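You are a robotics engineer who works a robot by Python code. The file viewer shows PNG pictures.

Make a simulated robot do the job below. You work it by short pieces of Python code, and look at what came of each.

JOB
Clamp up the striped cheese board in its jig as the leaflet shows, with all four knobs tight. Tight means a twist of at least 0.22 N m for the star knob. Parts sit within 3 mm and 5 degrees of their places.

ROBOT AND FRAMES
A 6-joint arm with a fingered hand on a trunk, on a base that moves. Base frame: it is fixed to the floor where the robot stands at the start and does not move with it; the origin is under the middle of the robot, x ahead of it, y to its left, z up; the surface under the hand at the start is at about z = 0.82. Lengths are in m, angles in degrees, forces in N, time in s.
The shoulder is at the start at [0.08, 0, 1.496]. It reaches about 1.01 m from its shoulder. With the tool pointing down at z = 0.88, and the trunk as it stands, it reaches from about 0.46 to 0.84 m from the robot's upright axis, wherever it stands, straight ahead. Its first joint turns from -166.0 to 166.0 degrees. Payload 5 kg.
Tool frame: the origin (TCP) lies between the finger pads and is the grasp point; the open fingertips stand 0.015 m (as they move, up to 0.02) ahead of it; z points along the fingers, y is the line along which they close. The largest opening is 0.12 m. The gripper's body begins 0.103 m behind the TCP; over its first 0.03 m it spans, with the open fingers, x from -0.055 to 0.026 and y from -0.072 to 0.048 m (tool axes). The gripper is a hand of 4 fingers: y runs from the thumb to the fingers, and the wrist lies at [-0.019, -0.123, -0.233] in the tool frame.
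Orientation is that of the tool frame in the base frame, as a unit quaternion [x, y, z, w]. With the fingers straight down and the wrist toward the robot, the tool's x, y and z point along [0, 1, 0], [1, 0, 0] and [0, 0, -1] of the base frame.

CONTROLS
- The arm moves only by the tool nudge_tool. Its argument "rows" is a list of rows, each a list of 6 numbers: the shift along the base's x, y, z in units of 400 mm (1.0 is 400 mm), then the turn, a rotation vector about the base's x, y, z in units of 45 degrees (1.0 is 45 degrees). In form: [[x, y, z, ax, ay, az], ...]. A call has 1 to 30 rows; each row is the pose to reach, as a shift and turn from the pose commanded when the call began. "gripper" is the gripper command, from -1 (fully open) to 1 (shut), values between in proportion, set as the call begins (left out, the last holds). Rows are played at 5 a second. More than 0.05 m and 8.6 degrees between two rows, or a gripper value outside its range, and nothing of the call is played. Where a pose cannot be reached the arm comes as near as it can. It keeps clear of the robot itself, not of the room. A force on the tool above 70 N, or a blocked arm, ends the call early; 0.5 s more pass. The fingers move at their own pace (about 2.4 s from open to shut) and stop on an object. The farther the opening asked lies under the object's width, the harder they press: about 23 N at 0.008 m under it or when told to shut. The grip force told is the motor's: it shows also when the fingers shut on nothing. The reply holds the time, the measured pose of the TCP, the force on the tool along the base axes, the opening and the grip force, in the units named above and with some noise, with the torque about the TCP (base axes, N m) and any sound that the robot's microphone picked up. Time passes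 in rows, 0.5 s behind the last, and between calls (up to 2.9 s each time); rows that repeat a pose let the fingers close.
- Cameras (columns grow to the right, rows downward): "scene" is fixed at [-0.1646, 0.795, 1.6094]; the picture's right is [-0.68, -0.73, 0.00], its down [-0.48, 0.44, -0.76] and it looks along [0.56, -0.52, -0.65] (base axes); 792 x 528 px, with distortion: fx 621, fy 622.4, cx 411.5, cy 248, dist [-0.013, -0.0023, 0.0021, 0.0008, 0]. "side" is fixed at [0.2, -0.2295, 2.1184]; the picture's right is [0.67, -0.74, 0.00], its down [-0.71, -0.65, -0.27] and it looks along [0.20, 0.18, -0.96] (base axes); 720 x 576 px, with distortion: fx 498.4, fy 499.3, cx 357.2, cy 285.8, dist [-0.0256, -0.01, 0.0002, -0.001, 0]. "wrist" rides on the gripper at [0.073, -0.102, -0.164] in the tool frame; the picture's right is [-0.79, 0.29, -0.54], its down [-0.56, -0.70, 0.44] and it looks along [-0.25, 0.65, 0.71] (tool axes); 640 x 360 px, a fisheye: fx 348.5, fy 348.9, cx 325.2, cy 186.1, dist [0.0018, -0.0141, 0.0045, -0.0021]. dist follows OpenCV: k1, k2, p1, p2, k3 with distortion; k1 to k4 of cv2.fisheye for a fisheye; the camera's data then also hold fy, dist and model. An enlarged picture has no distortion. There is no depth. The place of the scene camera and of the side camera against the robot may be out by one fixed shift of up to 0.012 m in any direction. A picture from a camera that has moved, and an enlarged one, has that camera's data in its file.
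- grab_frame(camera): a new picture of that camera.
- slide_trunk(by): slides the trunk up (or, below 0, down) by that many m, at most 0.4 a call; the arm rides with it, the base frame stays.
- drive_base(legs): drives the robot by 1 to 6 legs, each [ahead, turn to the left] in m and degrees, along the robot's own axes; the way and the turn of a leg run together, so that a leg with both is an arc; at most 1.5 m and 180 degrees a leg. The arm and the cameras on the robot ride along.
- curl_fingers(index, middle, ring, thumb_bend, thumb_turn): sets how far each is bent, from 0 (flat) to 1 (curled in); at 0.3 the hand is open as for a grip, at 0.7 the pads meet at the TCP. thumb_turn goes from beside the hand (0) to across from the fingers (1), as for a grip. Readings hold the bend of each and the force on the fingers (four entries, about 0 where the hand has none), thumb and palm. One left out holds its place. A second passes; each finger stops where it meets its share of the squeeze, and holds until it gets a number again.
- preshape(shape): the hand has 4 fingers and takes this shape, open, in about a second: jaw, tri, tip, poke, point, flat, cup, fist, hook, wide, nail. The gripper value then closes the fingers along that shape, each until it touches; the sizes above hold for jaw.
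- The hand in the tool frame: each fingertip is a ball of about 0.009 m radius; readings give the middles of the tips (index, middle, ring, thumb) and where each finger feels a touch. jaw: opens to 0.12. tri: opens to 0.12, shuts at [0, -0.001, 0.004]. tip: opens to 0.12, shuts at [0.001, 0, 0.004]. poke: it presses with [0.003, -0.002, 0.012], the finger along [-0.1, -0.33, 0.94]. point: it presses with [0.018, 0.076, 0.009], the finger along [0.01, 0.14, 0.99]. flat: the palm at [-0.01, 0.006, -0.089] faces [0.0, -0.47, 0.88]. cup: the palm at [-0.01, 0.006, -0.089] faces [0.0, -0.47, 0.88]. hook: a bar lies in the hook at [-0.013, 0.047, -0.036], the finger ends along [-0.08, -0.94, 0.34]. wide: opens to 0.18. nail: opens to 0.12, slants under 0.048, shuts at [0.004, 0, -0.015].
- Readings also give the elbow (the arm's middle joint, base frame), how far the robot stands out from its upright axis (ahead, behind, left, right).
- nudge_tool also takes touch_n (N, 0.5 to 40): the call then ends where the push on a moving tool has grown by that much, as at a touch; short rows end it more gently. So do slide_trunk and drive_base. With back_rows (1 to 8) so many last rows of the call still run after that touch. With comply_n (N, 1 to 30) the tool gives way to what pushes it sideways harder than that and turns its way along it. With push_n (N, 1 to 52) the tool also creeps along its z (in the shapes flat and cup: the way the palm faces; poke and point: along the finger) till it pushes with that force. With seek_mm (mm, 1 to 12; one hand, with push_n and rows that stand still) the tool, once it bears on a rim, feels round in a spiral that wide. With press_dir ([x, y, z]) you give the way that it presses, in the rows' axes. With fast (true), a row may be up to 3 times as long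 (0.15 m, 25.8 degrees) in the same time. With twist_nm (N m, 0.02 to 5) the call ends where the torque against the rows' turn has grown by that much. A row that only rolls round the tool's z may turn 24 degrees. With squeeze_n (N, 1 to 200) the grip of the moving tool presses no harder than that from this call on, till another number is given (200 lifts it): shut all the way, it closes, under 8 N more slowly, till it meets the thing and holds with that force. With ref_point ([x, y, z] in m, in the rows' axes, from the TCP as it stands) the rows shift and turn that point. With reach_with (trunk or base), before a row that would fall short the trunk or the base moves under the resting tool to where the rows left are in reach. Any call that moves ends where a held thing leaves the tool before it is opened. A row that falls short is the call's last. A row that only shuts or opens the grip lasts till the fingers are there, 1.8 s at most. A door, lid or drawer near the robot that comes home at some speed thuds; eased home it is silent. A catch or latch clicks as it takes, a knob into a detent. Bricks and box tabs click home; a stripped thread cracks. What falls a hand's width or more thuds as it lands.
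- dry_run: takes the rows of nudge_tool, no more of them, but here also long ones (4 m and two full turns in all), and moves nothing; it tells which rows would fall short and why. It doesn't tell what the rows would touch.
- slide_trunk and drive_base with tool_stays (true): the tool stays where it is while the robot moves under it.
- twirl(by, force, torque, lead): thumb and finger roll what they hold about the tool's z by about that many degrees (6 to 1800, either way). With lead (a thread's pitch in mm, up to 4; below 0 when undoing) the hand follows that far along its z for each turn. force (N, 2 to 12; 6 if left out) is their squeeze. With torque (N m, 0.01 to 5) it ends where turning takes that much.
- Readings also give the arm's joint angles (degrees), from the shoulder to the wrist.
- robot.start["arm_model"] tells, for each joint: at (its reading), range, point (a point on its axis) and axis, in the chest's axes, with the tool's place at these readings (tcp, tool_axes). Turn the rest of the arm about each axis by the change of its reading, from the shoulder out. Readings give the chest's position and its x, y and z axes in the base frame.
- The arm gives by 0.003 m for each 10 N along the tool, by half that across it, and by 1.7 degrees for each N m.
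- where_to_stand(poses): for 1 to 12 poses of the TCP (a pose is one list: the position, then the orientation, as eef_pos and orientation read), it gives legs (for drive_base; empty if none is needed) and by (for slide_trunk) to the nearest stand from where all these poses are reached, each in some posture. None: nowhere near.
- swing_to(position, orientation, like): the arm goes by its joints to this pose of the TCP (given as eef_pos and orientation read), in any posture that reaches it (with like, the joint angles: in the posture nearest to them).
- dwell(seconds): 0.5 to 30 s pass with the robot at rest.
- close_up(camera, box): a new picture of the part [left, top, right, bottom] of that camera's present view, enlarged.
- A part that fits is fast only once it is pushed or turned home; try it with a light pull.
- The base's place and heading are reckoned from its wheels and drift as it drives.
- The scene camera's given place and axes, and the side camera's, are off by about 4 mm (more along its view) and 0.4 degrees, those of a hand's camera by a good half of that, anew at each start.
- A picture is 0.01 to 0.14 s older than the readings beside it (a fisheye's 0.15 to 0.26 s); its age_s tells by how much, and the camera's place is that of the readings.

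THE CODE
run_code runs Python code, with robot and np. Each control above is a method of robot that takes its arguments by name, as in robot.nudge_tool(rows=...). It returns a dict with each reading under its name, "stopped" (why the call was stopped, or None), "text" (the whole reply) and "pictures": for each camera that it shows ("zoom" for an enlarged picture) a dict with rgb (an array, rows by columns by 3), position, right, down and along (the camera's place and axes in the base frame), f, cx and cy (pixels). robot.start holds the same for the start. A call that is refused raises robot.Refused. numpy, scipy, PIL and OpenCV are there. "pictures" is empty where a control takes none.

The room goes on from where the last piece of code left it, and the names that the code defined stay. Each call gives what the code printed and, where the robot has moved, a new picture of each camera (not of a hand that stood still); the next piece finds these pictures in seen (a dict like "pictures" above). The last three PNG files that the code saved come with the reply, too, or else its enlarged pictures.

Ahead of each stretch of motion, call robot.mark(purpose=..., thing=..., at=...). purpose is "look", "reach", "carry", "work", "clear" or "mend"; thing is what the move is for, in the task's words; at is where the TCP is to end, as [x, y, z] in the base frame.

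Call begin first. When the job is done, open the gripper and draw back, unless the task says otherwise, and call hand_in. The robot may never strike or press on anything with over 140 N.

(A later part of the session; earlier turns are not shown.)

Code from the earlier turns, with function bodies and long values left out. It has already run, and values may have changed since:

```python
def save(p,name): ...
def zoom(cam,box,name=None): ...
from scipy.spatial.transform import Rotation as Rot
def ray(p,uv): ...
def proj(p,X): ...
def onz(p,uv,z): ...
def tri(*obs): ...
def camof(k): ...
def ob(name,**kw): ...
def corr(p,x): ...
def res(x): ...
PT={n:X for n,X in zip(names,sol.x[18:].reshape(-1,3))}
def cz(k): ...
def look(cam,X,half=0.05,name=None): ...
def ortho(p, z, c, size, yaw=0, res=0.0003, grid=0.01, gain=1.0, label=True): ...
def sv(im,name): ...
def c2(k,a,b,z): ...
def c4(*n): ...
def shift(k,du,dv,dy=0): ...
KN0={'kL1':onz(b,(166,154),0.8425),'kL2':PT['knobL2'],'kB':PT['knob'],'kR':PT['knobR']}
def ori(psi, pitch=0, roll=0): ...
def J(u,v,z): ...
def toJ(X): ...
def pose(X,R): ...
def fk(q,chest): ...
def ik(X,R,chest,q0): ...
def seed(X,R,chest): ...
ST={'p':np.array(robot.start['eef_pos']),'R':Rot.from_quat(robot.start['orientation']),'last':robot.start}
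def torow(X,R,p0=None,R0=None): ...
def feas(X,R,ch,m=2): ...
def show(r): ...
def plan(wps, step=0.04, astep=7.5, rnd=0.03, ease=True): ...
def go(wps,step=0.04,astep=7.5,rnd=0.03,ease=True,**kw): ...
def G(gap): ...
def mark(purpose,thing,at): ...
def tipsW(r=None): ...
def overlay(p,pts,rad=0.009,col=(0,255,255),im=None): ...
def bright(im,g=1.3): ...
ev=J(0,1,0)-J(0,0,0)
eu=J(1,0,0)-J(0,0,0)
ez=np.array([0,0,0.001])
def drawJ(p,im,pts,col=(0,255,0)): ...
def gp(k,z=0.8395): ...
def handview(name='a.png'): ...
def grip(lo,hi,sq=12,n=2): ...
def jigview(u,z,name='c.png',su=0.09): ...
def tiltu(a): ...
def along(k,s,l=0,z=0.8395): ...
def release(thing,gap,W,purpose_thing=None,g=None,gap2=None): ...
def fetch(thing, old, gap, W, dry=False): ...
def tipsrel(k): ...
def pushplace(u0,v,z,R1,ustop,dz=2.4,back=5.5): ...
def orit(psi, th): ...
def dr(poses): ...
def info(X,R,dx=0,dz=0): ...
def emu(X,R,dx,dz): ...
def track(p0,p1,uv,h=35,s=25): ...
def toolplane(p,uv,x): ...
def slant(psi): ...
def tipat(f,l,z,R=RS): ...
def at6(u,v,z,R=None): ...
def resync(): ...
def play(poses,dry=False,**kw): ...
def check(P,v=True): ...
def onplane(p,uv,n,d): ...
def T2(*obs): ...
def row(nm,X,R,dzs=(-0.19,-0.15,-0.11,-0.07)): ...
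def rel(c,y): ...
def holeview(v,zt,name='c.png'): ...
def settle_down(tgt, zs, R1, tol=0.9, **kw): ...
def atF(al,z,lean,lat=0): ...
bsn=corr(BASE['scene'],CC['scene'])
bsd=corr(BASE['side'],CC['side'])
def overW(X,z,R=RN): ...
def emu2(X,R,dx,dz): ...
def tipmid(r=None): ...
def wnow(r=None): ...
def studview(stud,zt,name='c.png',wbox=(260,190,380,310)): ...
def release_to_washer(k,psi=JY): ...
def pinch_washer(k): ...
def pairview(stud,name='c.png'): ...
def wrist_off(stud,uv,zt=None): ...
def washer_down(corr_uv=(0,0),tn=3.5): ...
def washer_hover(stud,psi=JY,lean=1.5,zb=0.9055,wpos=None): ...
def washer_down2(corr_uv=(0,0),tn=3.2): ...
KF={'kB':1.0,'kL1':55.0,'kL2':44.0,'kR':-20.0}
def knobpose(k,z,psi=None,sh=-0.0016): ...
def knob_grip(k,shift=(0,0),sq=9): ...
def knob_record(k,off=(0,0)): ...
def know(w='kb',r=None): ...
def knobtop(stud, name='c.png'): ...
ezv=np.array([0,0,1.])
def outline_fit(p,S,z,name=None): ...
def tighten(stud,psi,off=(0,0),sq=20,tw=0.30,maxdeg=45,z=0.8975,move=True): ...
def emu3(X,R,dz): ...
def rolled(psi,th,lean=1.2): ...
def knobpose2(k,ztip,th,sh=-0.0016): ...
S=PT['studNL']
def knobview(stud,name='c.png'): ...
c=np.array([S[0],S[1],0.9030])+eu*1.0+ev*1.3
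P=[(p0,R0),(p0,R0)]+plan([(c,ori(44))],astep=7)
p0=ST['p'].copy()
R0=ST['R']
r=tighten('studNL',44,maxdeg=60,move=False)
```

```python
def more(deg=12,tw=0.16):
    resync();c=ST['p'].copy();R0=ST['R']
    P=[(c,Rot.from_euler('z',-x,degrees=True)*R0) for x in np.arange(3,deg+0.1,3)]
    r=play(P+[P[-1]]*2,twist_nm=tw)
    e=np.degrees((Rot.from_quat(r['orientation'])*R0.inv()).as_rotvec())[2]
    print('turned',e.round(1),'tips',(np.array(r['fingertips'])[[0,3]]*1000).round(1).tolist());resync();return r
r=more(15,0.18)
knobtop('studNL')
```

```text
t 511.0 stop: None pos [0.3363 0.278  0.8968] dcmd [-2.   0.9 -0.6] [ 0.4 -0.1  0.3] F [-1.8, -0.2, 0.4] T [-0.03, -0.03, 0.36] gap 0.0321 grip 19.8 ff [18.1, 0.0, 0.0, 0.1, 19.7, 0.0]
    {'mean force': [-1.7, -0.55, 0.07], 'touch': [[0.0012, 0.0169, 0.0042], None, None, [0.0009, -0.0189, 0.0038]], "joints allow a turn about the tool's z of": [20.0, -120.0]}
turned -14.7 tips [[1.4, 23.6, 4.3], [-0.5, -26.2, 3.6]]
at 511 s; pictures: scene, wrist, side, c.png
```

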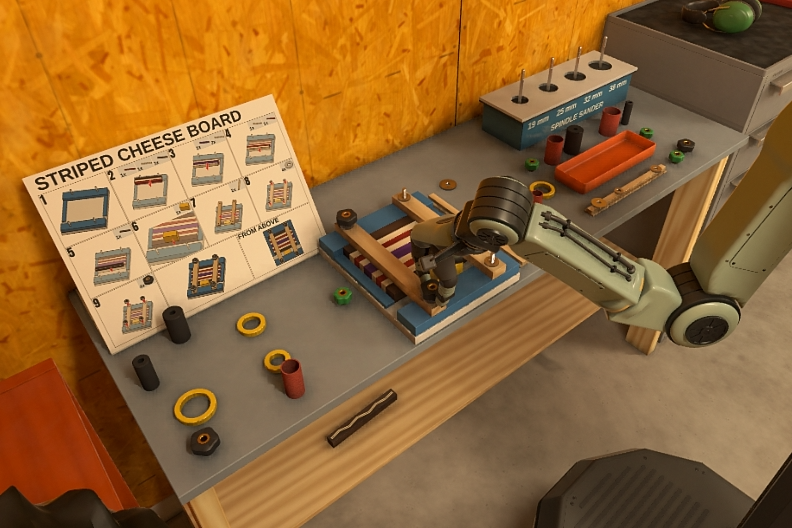

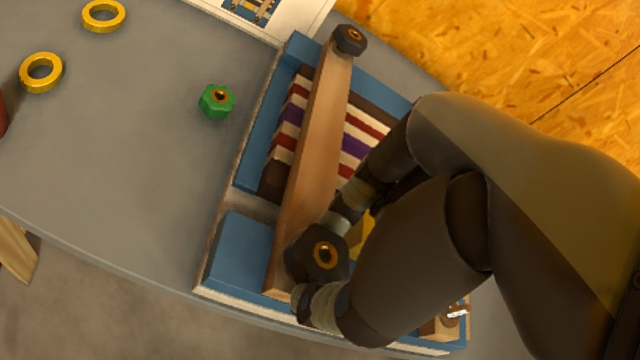

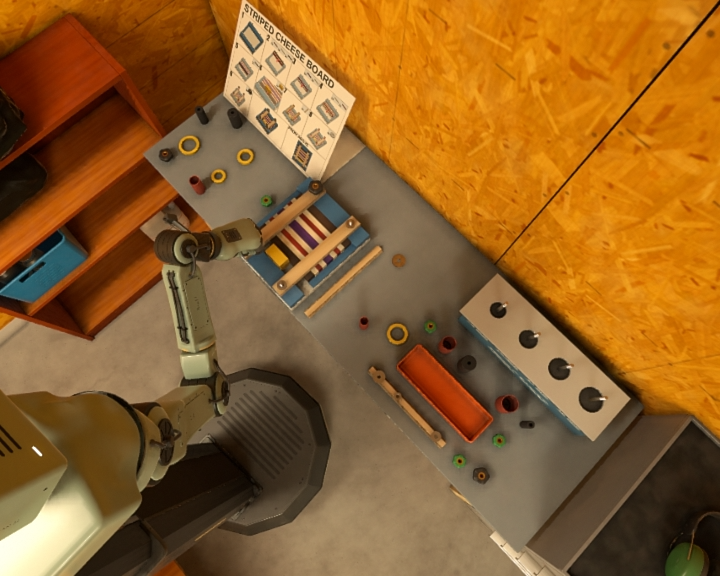

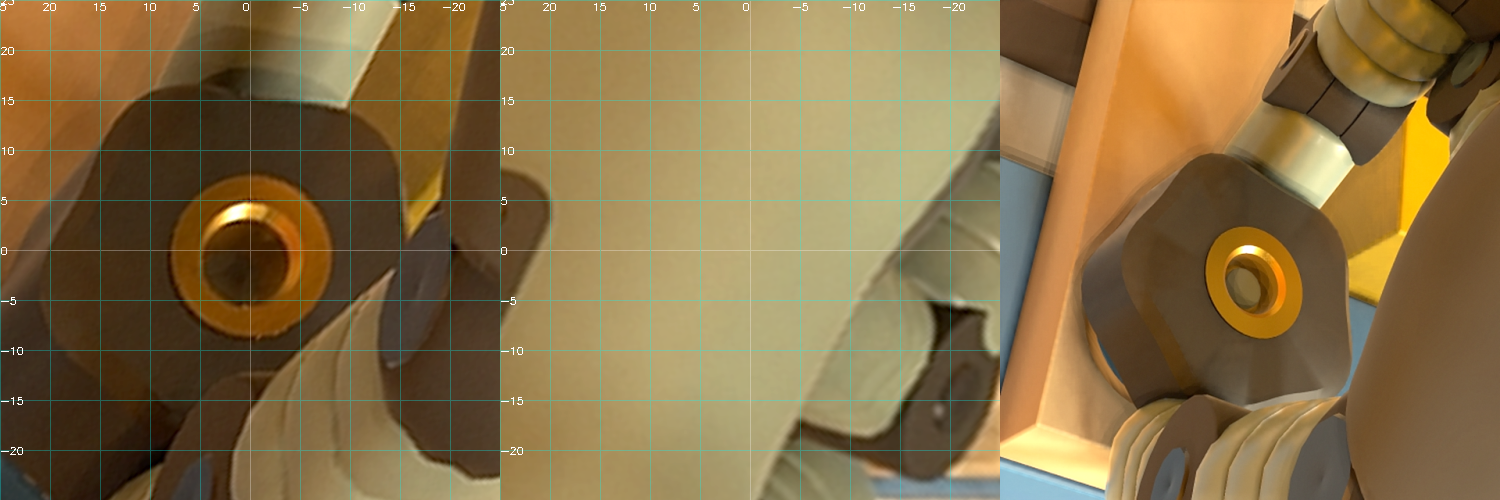

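```python
X,e=T2((bsn,(52,358)),(bsd,(68,13)));print('shelf top back corner',X.round(3),e)
for uv in ((125,78),(0,160)):
    print(onplane(bsd,uv,ezv,X[2]).round(3))
print(onplane(bsn,(137,527),ezv,X[2]).round(3))
g,RK=knobpose2('kL1',0.8345,0)
print(emu3(g,RK,0));check([(g,RK)])
print(ST['last']['chest position'])
```

```text
shelf top back corner [0.382 0.811 1.182] 60.81117039705761
[0.401 0.643 1.182]
[0.089 0.688 1.182]
[0.108 0.796 1.182]
.
rows 1 elbow j 39..39 wrist 50 err 0.0 elbow x rel 0.264 z 1.119
[-0.1275, 0.0013, 1.3567]
at 511 s; pictures: scene, wrist, side
```

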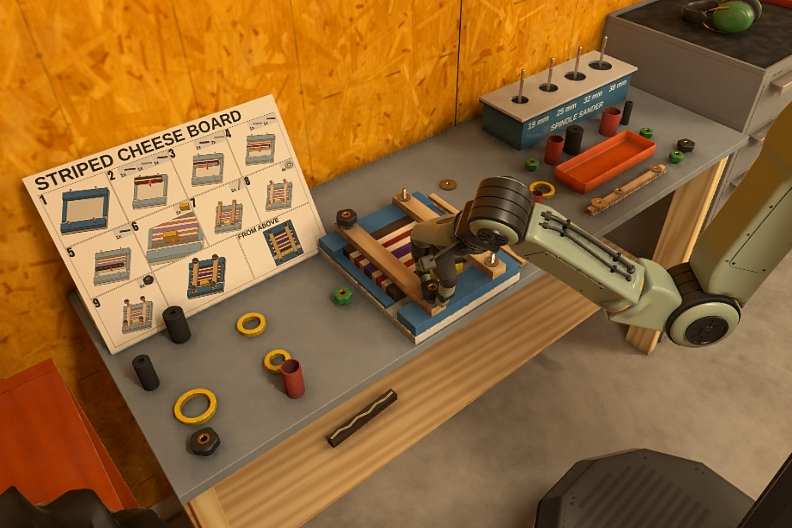

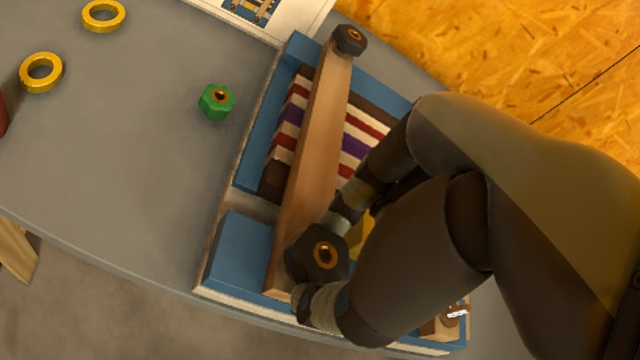

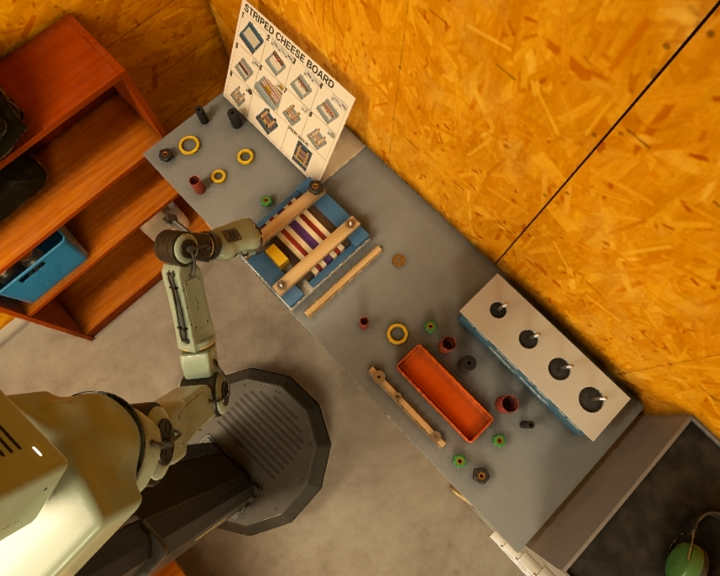

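```python
X,e=T2((bsn,(52,358)),(bsd,(125,78)));print('shelf top front corner',X.round(3),e)
for uv in ((68,13),(0,160)):
    print(onplane(bsd,uv,ezv,X[2]).round(3))
print(onplane(bsn,(137,527),ezv,X[2]).round(3))
```

```text
shelf top front corner [0.436 0.779 1.048] 9.089070027162222
[0.461 1.046 1.048]
[0.073 0.82  1.048]
[0.194 0.797 1.048]
at 511 s; pictures: none, as the robot has not moved
```

```python
def to_knob(k,via,gap=0.047):
    resync();p0=ST['p'].copy();R0=ST['R']
    g,RK=knobpose2(k,0.8345,0);h=g+ez*24
    P=plan([(p0+ez*38,R0)]+via+[(h+ez*30,RK),(h+ez*4,RK)],rnd=0.022,step=0.045)+[(h,RK)]
    check(P);t=dr(P);print(t)
    if not t.startswith('every'): return None
    mark('clear','star knob',p0+ez*38)
    r=play([(p0,R0)]*2,gripper=G(gap))
    mark('reach','star knob',g)
    r=play(P);print(rel(KN0[k],KF[k])[[0,3]]);return r
r=to_knob('kL1',[(np.array([0.375,0.60,0.935]),orit(50,1.2))])
a=look('scene',KN0['kL1']+[0,0,0.015],0.05); sv(overlay(a,tipsW()[[0,3]],im=bright(a['rgb'])),'a.png')
c=zoom('wrist',[230,170,410,350]); sv(overlay(c,np.array([KN0['kL1']]),im=bright(c['rgb'])),'b.png')
```

```text
rows 15 elbow j 45..121 wrist 108 err 0.0 elbow x rel 0.149 z 0.961
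every row is in reach
t 512.7 stop: None pos [0.3367 0.2781 0.8967] dcmd [ 0.4  0.1 -0.1] [-0.1 -0.1 -0.6] F [0.3, -0.2, -0.6] T [0.01, -0.01, 0.02] gap 0.0483 grip 0.2 ff [0.0, 0.0, 0.1, 0.0, 0.1, 0.0]
    {'mean force': [-0.42, 0.1, 0.1], "joints allow a turn about the tool's z of": [20.0, -120.0]}
t 516.3 stop: None pos [0.3827 0.6763 0.8638] dcmd [0.8 1.  0.8] [-0.3 -0.3 -0.8] F [-0.2, -0.3, 0.0] T [-0.03, -0.01, 0.01] gap 0.0483 grip 0.0 ff [0.0, 0.0, 0.1, 0.0, 0.0, 0.0]
    {"joints allow a turn about the tool's z of": [40.0, -30.0]}
[[ 32.6758  -0.8231   0.8597]
 [-33.8338   0.1511   0.8599]]
at 516 s; pictures: scene, wrist, side, a.png, b.png
```

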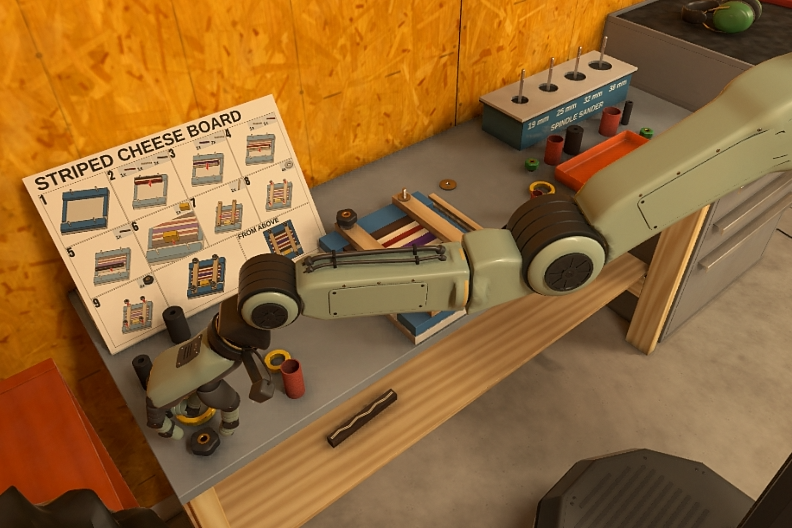

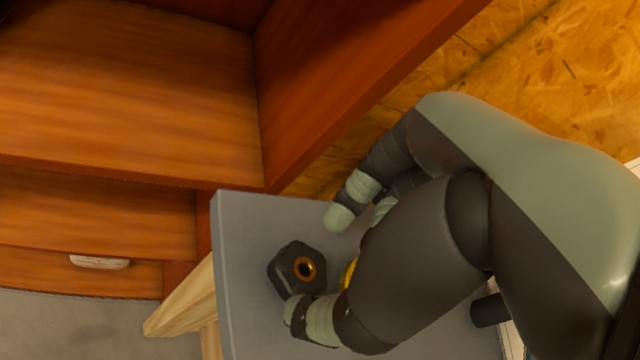

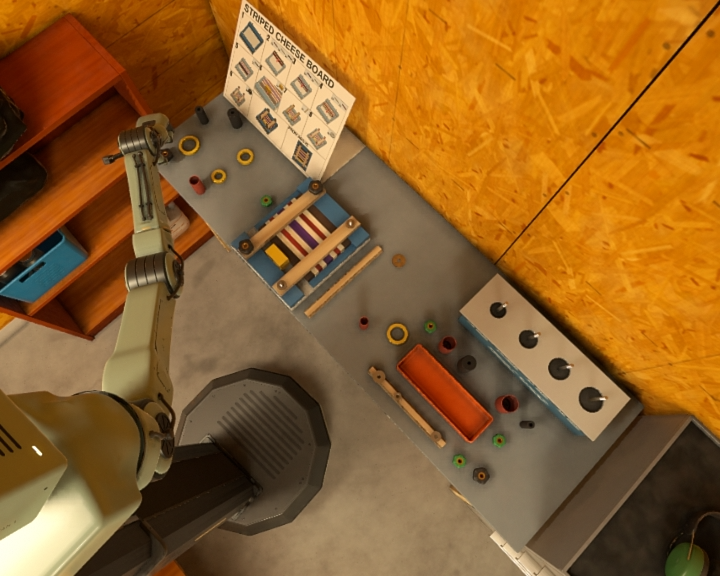

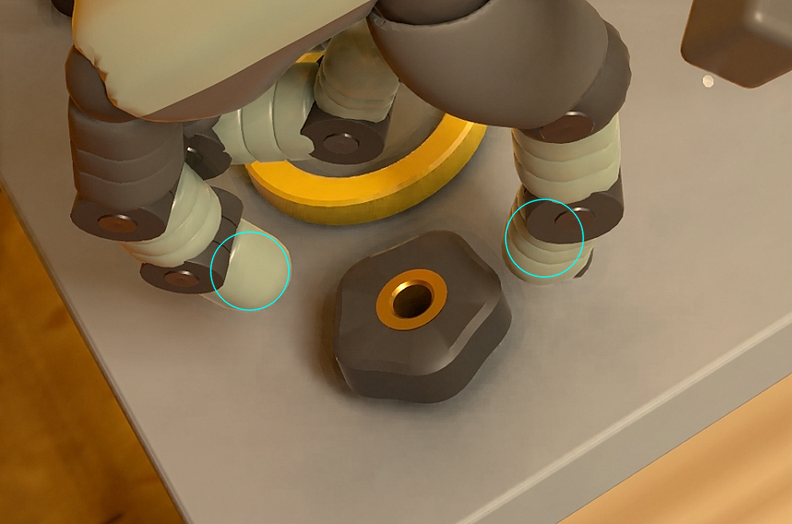

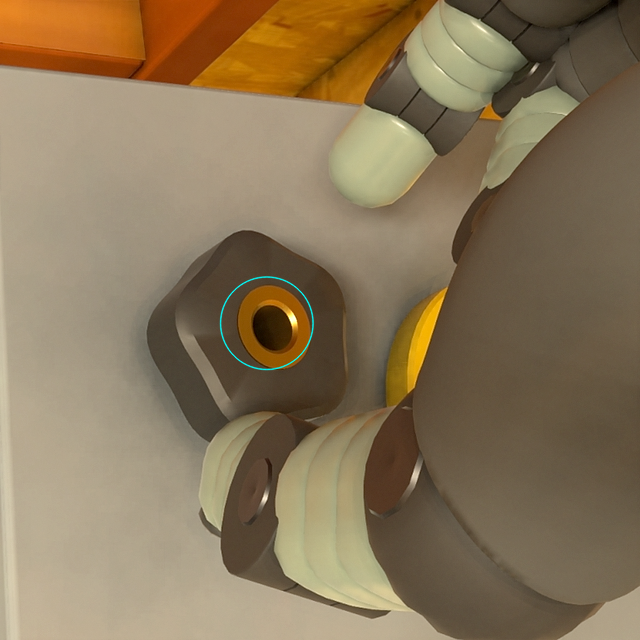

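```python
ok=knob_grip('kL1',(-0.8,-0.3))
```

```text
t 517.9 stop: None pos [0.3813 0.6735 0.8375] dcmd [-1.2 -2.  -1.2] [ 0.   0.  -0.2] F [-0.4, 0.6, 0.3] T [0.0, 0.03, 0.01] gap 0.0483 grip 0.1 ff [0.0, 0.1, 0.0, 0.1, 0.0, 0.1]
    {"joints allow a turn about the tool's z of": [40.0, -20.0]}
[[ 29.5878  -0.9088   0.8335]
 [-36.9284  -0.6161   0.8336]]
t 519.6 stop: None pos [0.3813 0.6736 0.8378] dcmd [0.  0.1 0.3] [0. 0. 0.] F [-0.9, 0.4, -0.3] T [0.02, 0.0, -0.01] gap 0.0308 grip 8.9 ff [7.9, 0.1, 0.0, 0.0, 8.3, 0.1]
    {'mean force': [0.14, -0.03, 0.0], 'touch': [[0.0009, 0.0183, 0.005], None, None, [0.0006, -0.0191, 0.0041]], "joints allow a turn about the tool's z of": [40.0, -20.0]}
[[ 20.9736   0.5738   0.8337]
 [-29.7421  -0.6793   0.8337]]
at 520 s; pictures: scene, wrist, side, b.png
```

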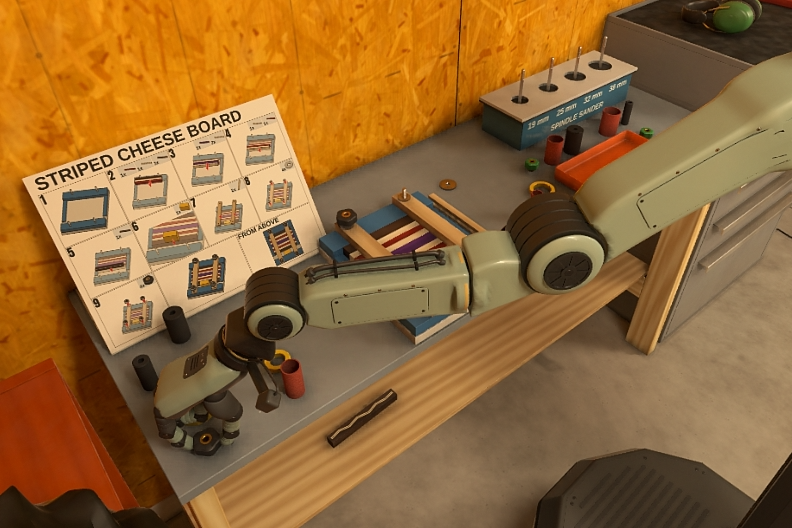

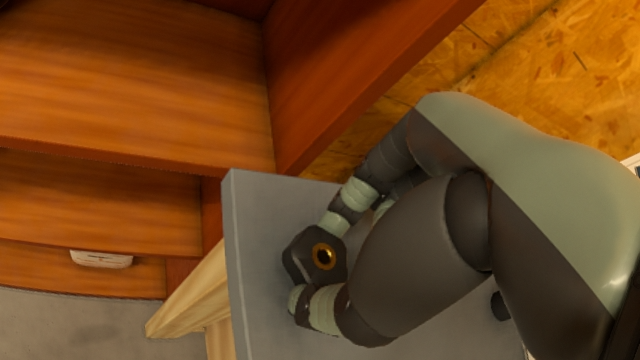

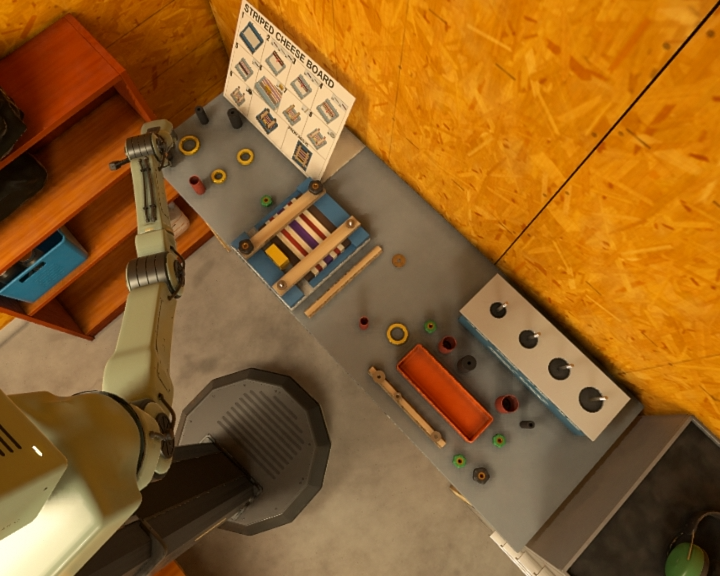

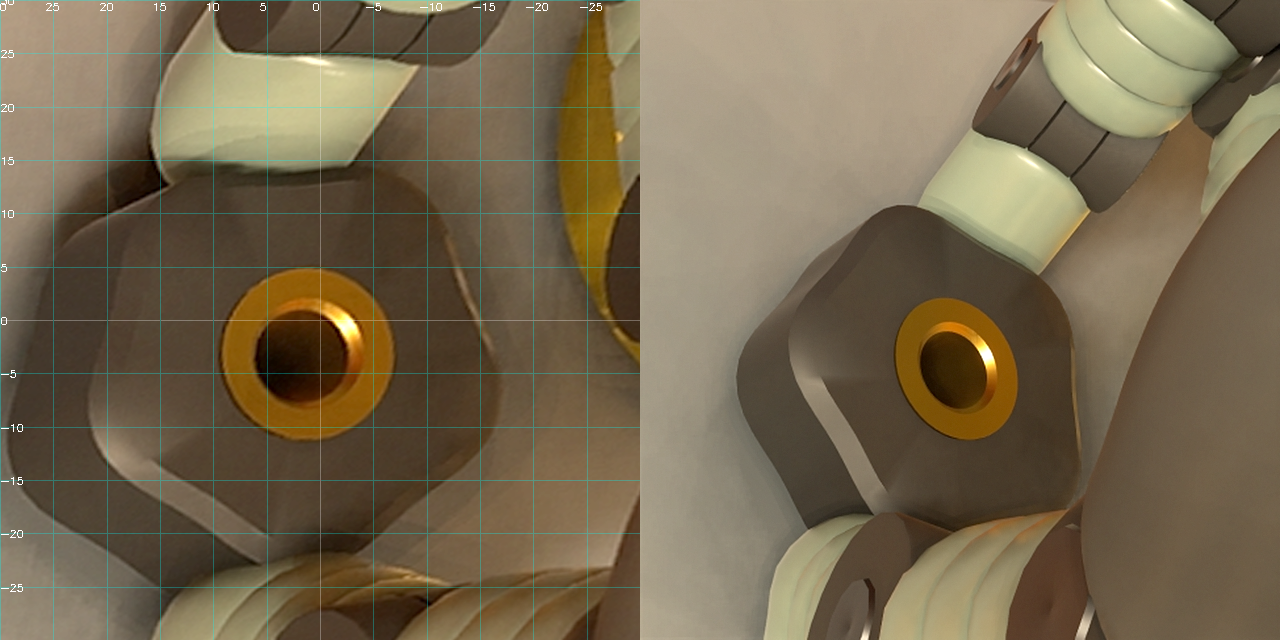

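```python
def knob_carry(stud,psi,via,zt=0.945):
    resync();p0=ST['p'].copy();R0=ST['R'];S=PT[stud];R1=orit(psi,1.0)
    h=np.array([S[0],S[1],0.9050])-R1.apply(ST['kb'])
    mark('carry','star knob',h-ez*19)
    P=[(p0+ez*5,R0)];ST['p']=p0+ez*5
    P+=plan([(np.array([p0[0],p0[1],zt]),R0)]+via+[(h+ez*18,R1),(h+ez*4,R1)],step=0.042,rnd=0.035)+[(h,R1)];ST['p']=p0
    check(P);t=dr(P);print(t)
    if not t.startswith('every'): return None
    r=play(P);knobview(stud);return r
knob_record('kL1',(-3.1,1.0))
r=knob_carry('studFR',35,[(np.array([0.49,0.32,0.948]),orit(42,1.1))])
```

```text
knob top/bottom in tool [ 1.7593  0.414  -4.6918] [ 1.7522 -0.0454 17.3034]
rows 20 elbow j 42..102 wrist 91 err 0.0 elbow x rel 0.261 z 1.003
every row is in reach
t 524.1 stop: None pos [0.5688 0.1261 0.9226] dcmd [-1.9  2.3  0.3] [0.5 0.1 0.5] F [0.0, -0.5, 0.2] T [0.0, -0.03, 0.03] gap 0.0307 grip 8.8 ff [8.0, 0.1, 0.0, 0.0, 8.0, 0.0]
    {'touch': [[0.0009, 0.018, 0.0049], None, None, [0.0011, -0.0189, 0.0037]], "joints allow a turn about the tool's z of": [110.0, -100.0]}
by readings: bottom [-2.2  2.3] 0.9053 top [-2.   2.1] 0.9273
at 524 s; pictures: scene, wrist, side, c.png
```

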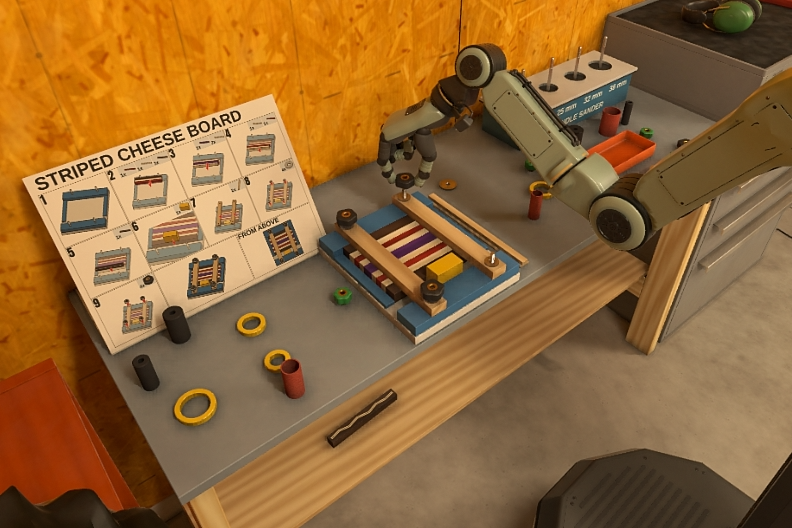

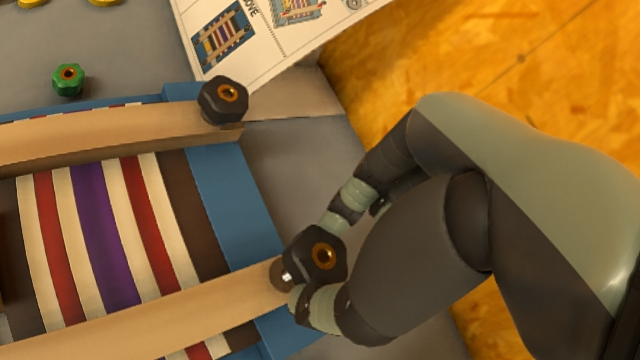

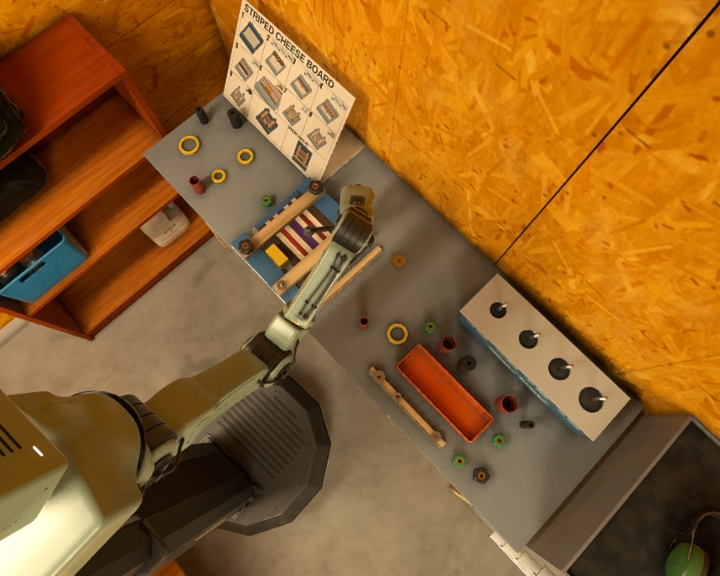

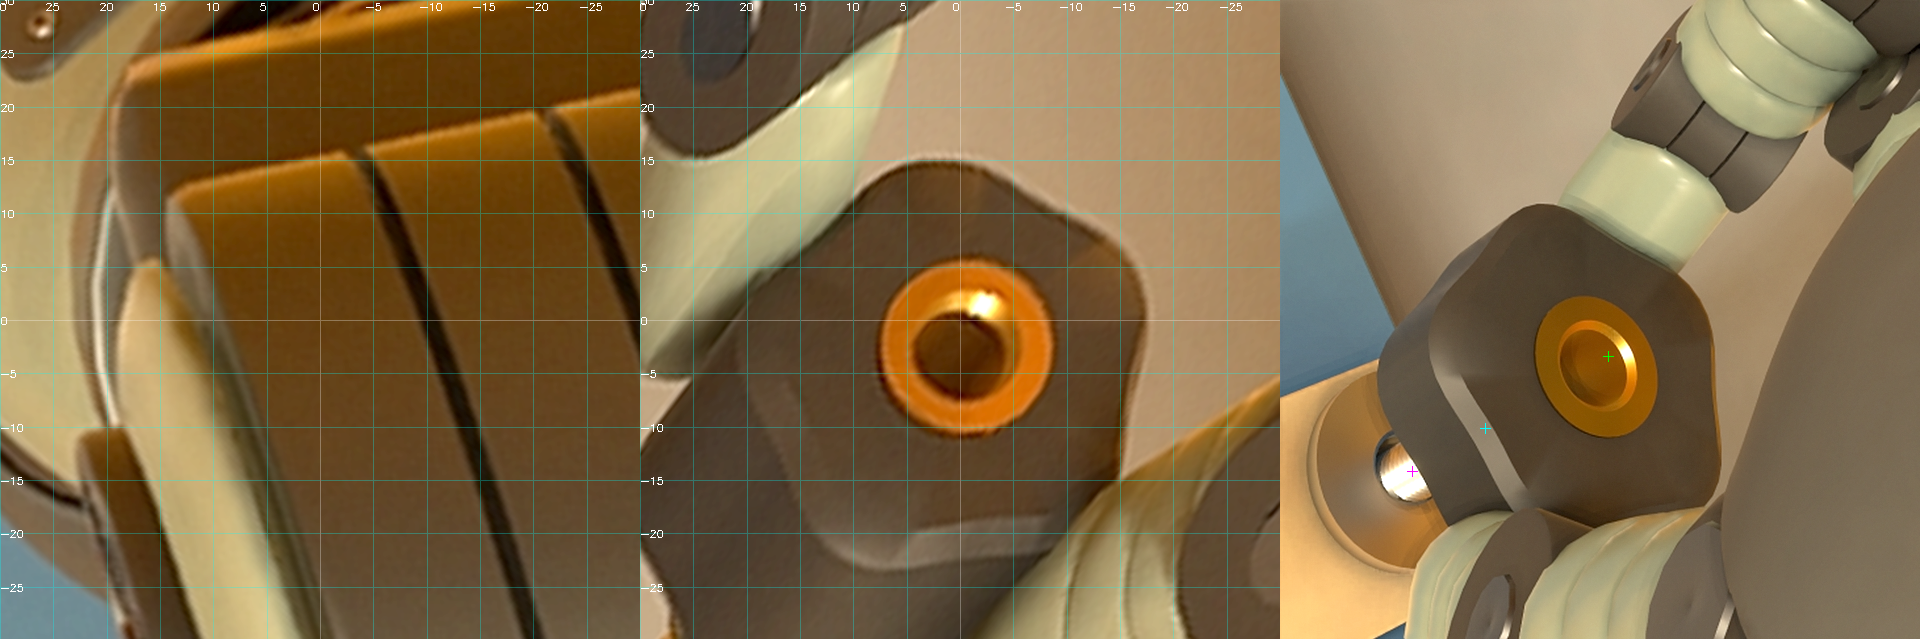

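```python
def knob_seat(stud,corr_uv,psi):
    resync();p0=ST['p'].copy();R1=orit(psi,0.5)
    t2=p0+eu*corr_uv[0]+ev*corr_uv[1]
    D=(know()[2]-0.8868)*1000
    ds=[1.2,3,4.5,6,7.5,9.5,12]+[d for d in (D-4,D-2,D-0.5,D+1,D+2.5,D+4) if d>13]
    r=play([(t2-ez*d,R1) for d in ds],touch_n=3)
    knobview(stud);return r
r=knob_seat('studFR',(1.2,1.0),35.4)
```

```text
t 527.0 stop: stopped in row 12: the force on the tool changed by as much as was asked; the commanded pose now lies on the row's line, as far along as the tool got pos [0.5727 0.1267 0.905 ] dcmd [0. 0. 0.] [-0.3 -0.2  0.1] F [-0.9, 1.8, -0.9] T [0.01, 0.0, 0.02] gap 0.0299 grip 8.4 ff [8.4, 0.0, 0.1, 0.1, 8.1, 0.0]
    {'touch': [[0.0016, 0.0176, 0.005], None, None, [0.0009, -0.019, 0.0041]], "joints allow a turn about the tool's z of": [120.0, -90.0], 'stopped in row 12': "the force on the tool changed by as much as was asked; the commanded pose now lies on the row's line, as far along as the tool got"}
by readings: bottom [1.7 2.8] 0.8877 top [1.8 3.1] 0.9097
at 527 s; pictures: scene, wrist, side, c.png
```

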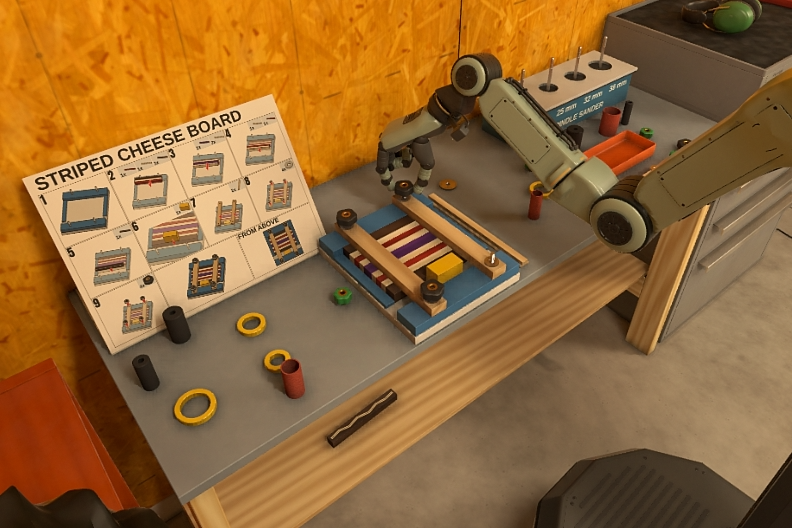

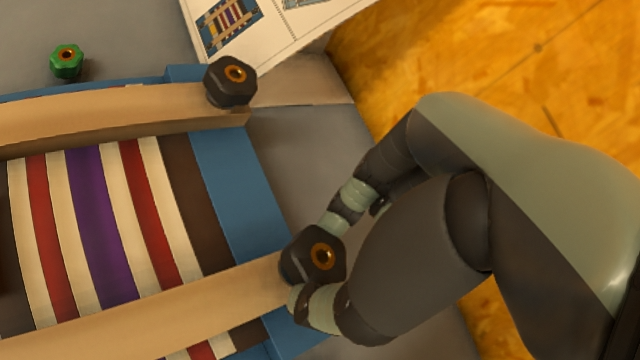

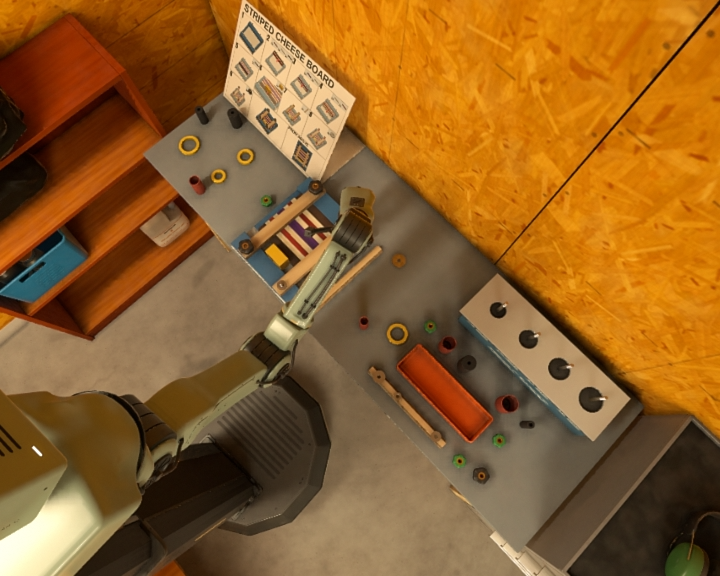

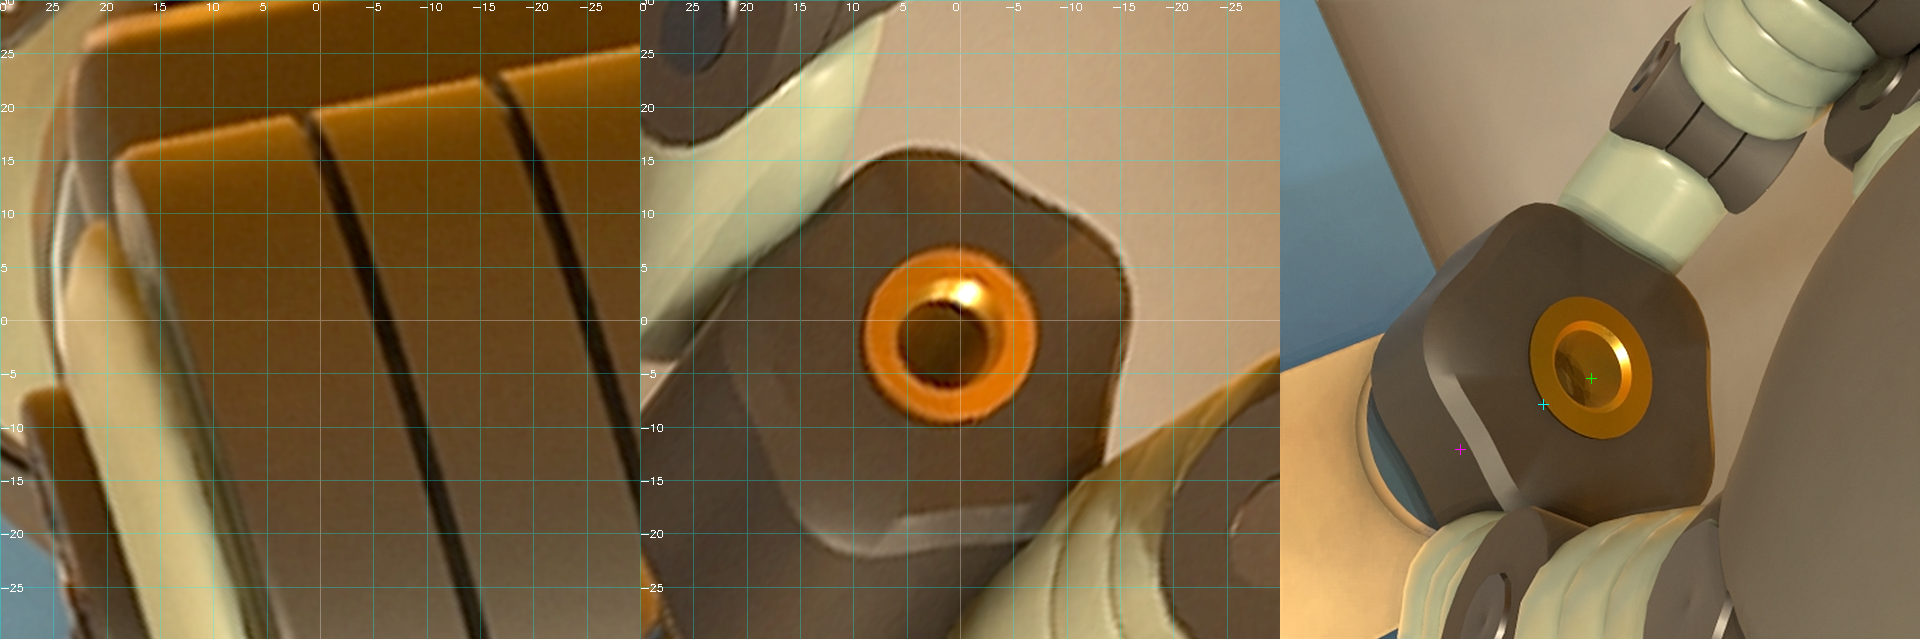

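```python
import inspect
print(KN0,KF,PT)
knobview('studFR')
```

```text
{'kL1': array([0.3826, 0.6768, 0.8425]), 'kL2': array([0.5437, 0.631 , 0.8425]), 'kB': array([0.6632, 0.2243, 0.8426]), 'kR': array([ 0.3131, -0.5354,  0.8425])} {'kB': 1.0, 'kL1': 55.0, 'kL2': 44.0, 'kR': -20.0} {'farL_back': array([0.6034, 0.3113, 0.8583]), 'farL_front': array([0.555 , 0.314 , 0.8574]), 'nearL_in': array([0.3677, 0.3282, 0.8573]), 'nearR_out': array([0.3026, 0.0909, 0.8553]), 'studFL': array([0.5798, 0.2612, 0.8992]), 'studFR': array([0.5699, 0.1254, 0.8991]), 'studNL': array([0.3359, 0.279 , 0.8991]), 'studNR': array([0.3262, 0.1428, 0.899 ]), 'railL_out': array([0.3987, 0.3251, 0.8427]), 'railL_in': array([0.397 , 0.3079, 0.8431]), 'w1': array([0.5567, 0.0364, 0.8347]), 'w2': array([0.4875, 0.0409, 0.8348]), 'w3': array([0.4178, 0.0461, 0.8348]), 'w4': array([0.3475, 0.0507, 0.8348]), 'knob': array([0.6632, 0.2243, 0.8426]), 'green': array([0.4755, 0.3581, 0.842 ]), 'knobL2': array([0.5437, 0.631 , 0.8425]), 'drum1': array([0.5953, 0.6055, 0.879 ]), 'drum2': array([0.538 , 0.6859, 0.8797]), 'ring1': array([0.5354, 0.507 , 0.828 ]), 'ring2': array([0.4392, 0.5185, 0.8301]), 'ring3': array([0.4498, 0.6564, 0.8294]), 'sleeve': array([0.3764, 0.5292, 0.8783]), 'mapL_a': array([0.5663, 0.571 , 0.8407]), 'mapL_b': array([0.5651, 0.5578, 0.8405]), 'mapL_c': array([0.3661, 0.5858, 0.8408]), 'mapL_d': array([0.3648, 0.5725, 0.8406]), 'pur_a': array([0.57  , 0.4542, 0.8406]), 'pur_b': array([0.5682, 0.4312, 0.8405]), 'pur_c': array([0.3716, 0.4736, 0.8406]), 'pur_d': array([0.3686, 0.4501, 0.8408]), 'red_a': array([0.5864, 0.3953, 0.8405]), 'red_b': array([0.585 , 0.3822, 0.8406]), 'red_c': array([0.3871, 0.4095, 0.8405]), 'red_d': array([0.3855, 0.3953, 0.8405]), 'knobR': array([ 0.3131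, -0.5354,  0.8425]), 'greenR1': array([ 0.3041, -0.4749,  0.8422]), 'greenR2': array([ 0.407 , -0.5174,  0.8421]), 'caulA_h1': array([0.7616, 0.2147, 0.8376]), 'caulA_h2': array([ 0.7389, -0.029 ,  0.8376]), 'caulB_h1': array([ 0.4517, -0.0825,  0.8376]), 'bigw': array([ 0.5958, -0.0273,  0.823 ]), 'sleeve2': array([ 0.3981, -0.0765,  0.8781])}
by readings: bottom [1.7 2.8] 0.8877 top [1.8 3.1] 0.9097
at 527 s; pictures: c.png
```

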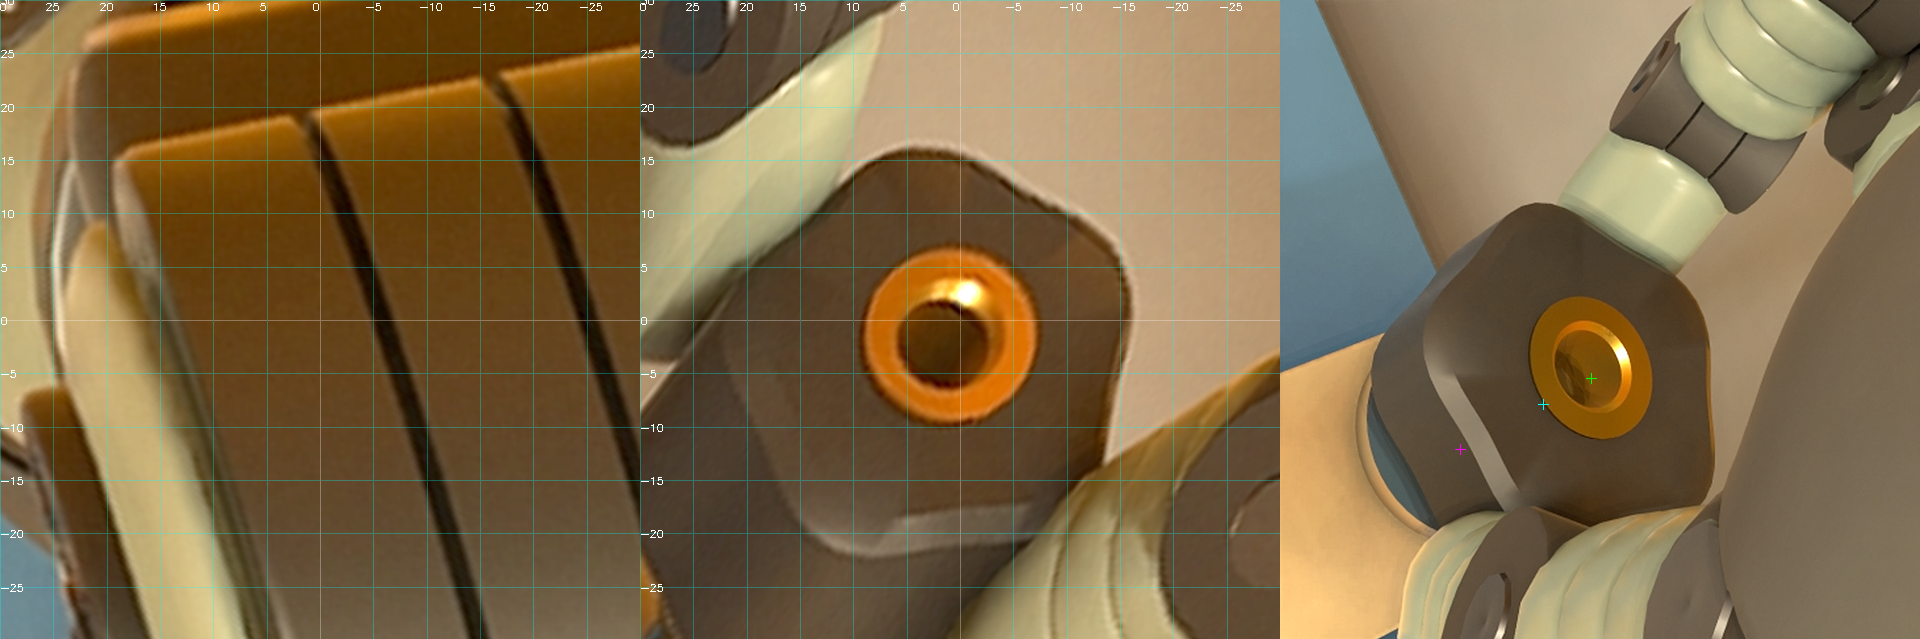

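```python
resync();p0=ST['p'].copy();R0=ST['R']
c=p0+R0.apply([0.0012,0,0])
mark('work','star knob',c-ez*5.5)
r=play([(c,R0)])
r=robot.twirl(by=1080,lead=1.9,force=6,torque=0.10);show(r);resync()
knobtop('studFR')
```

```text
t 527.2 stop: None pos [0.5727 0.1268 0.905 ] dcmd [ 0.7 -0.9  0. ] [-0.1  0.1 -0.2] F [-1.3, -0.2, -0.2] T [0.03, -0.02, 0.0] gap 0.0299 grip 9.3 ff [8.1, 0.0, 0.0, 0.0, 8.3, 0.1]
    {'touch': [[0.0007, 0.0179, 0.0043], None, None, [0.0011, -0.0186, 0.0039]], "joints allow a turn about the tool's z of": [120.0, -90.0]}
t 578.8 stop: the twist at the wrist rose to the torque asked for pos [0.5724 0.1273 0.8991] dcmd [ 0.4 -0.4 -5.9] [ 0.   0.3 -0.5] F [0.2, 0.3, -0.1] T [0.02, -0.02, 0.0] gap 0.036 grip 0.1 ff [0.1, 0.1, 0.1, 0.0, 0.2, 0.0]
    {'fingers rolled': 1077.0, 'strokes': 26}
at 579 s; pictures: scene, wrist, side, c.png
```

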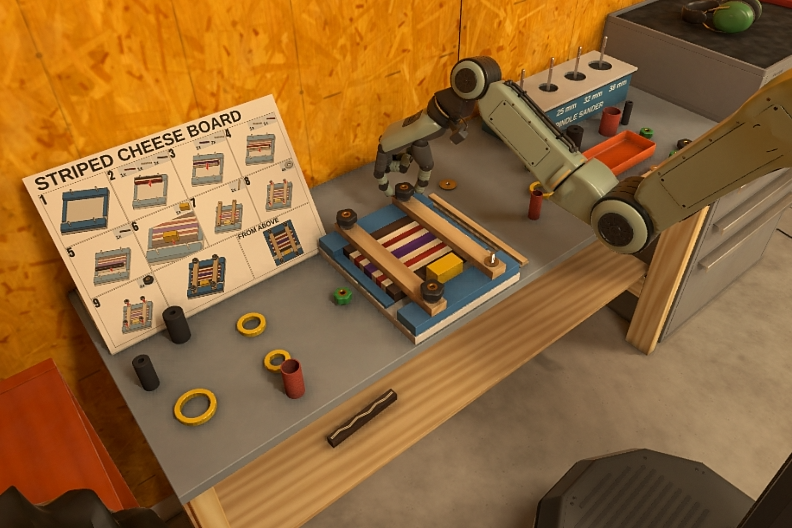

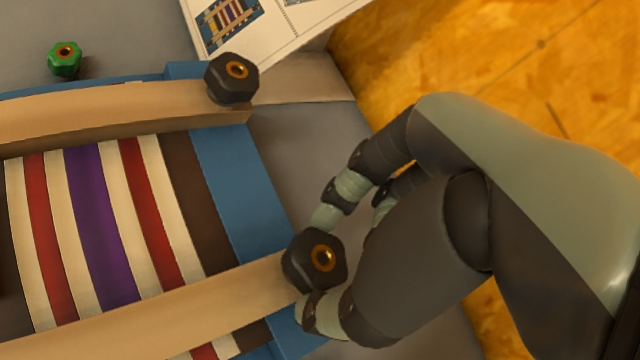

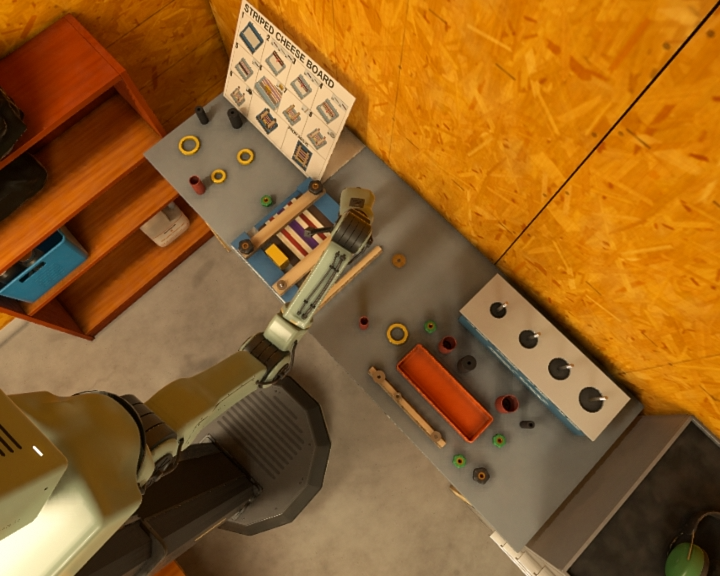

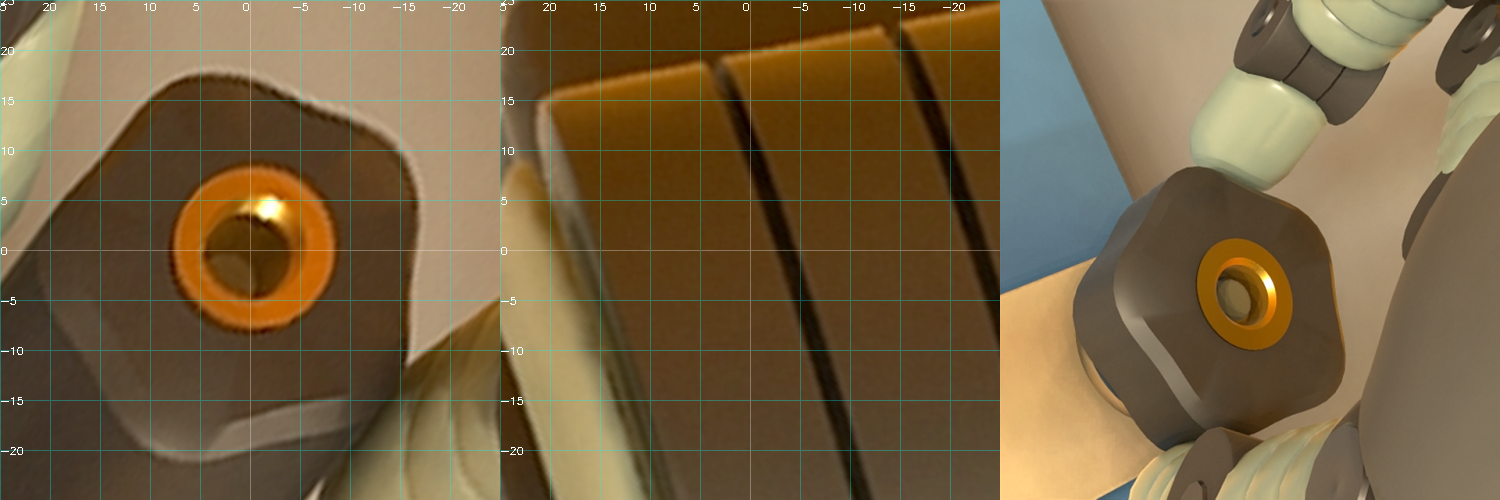

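```python
a=robot.start['pictures']['scene']['rgb'];b=seen['scene']['rgb']
sv(np.hstack([a,b]),'a.png')
a=robot.start['pictures']['side']['rgb'];b=seen['side']['rgb']
sv(np.hstack([a,b]),'b.png')
z=zoom('scene',[300,360,430,470]);sv(bright(z['rgb']),'c.png')
```

```text
at 579 s; pictures: a.png, b.png, c.png
```

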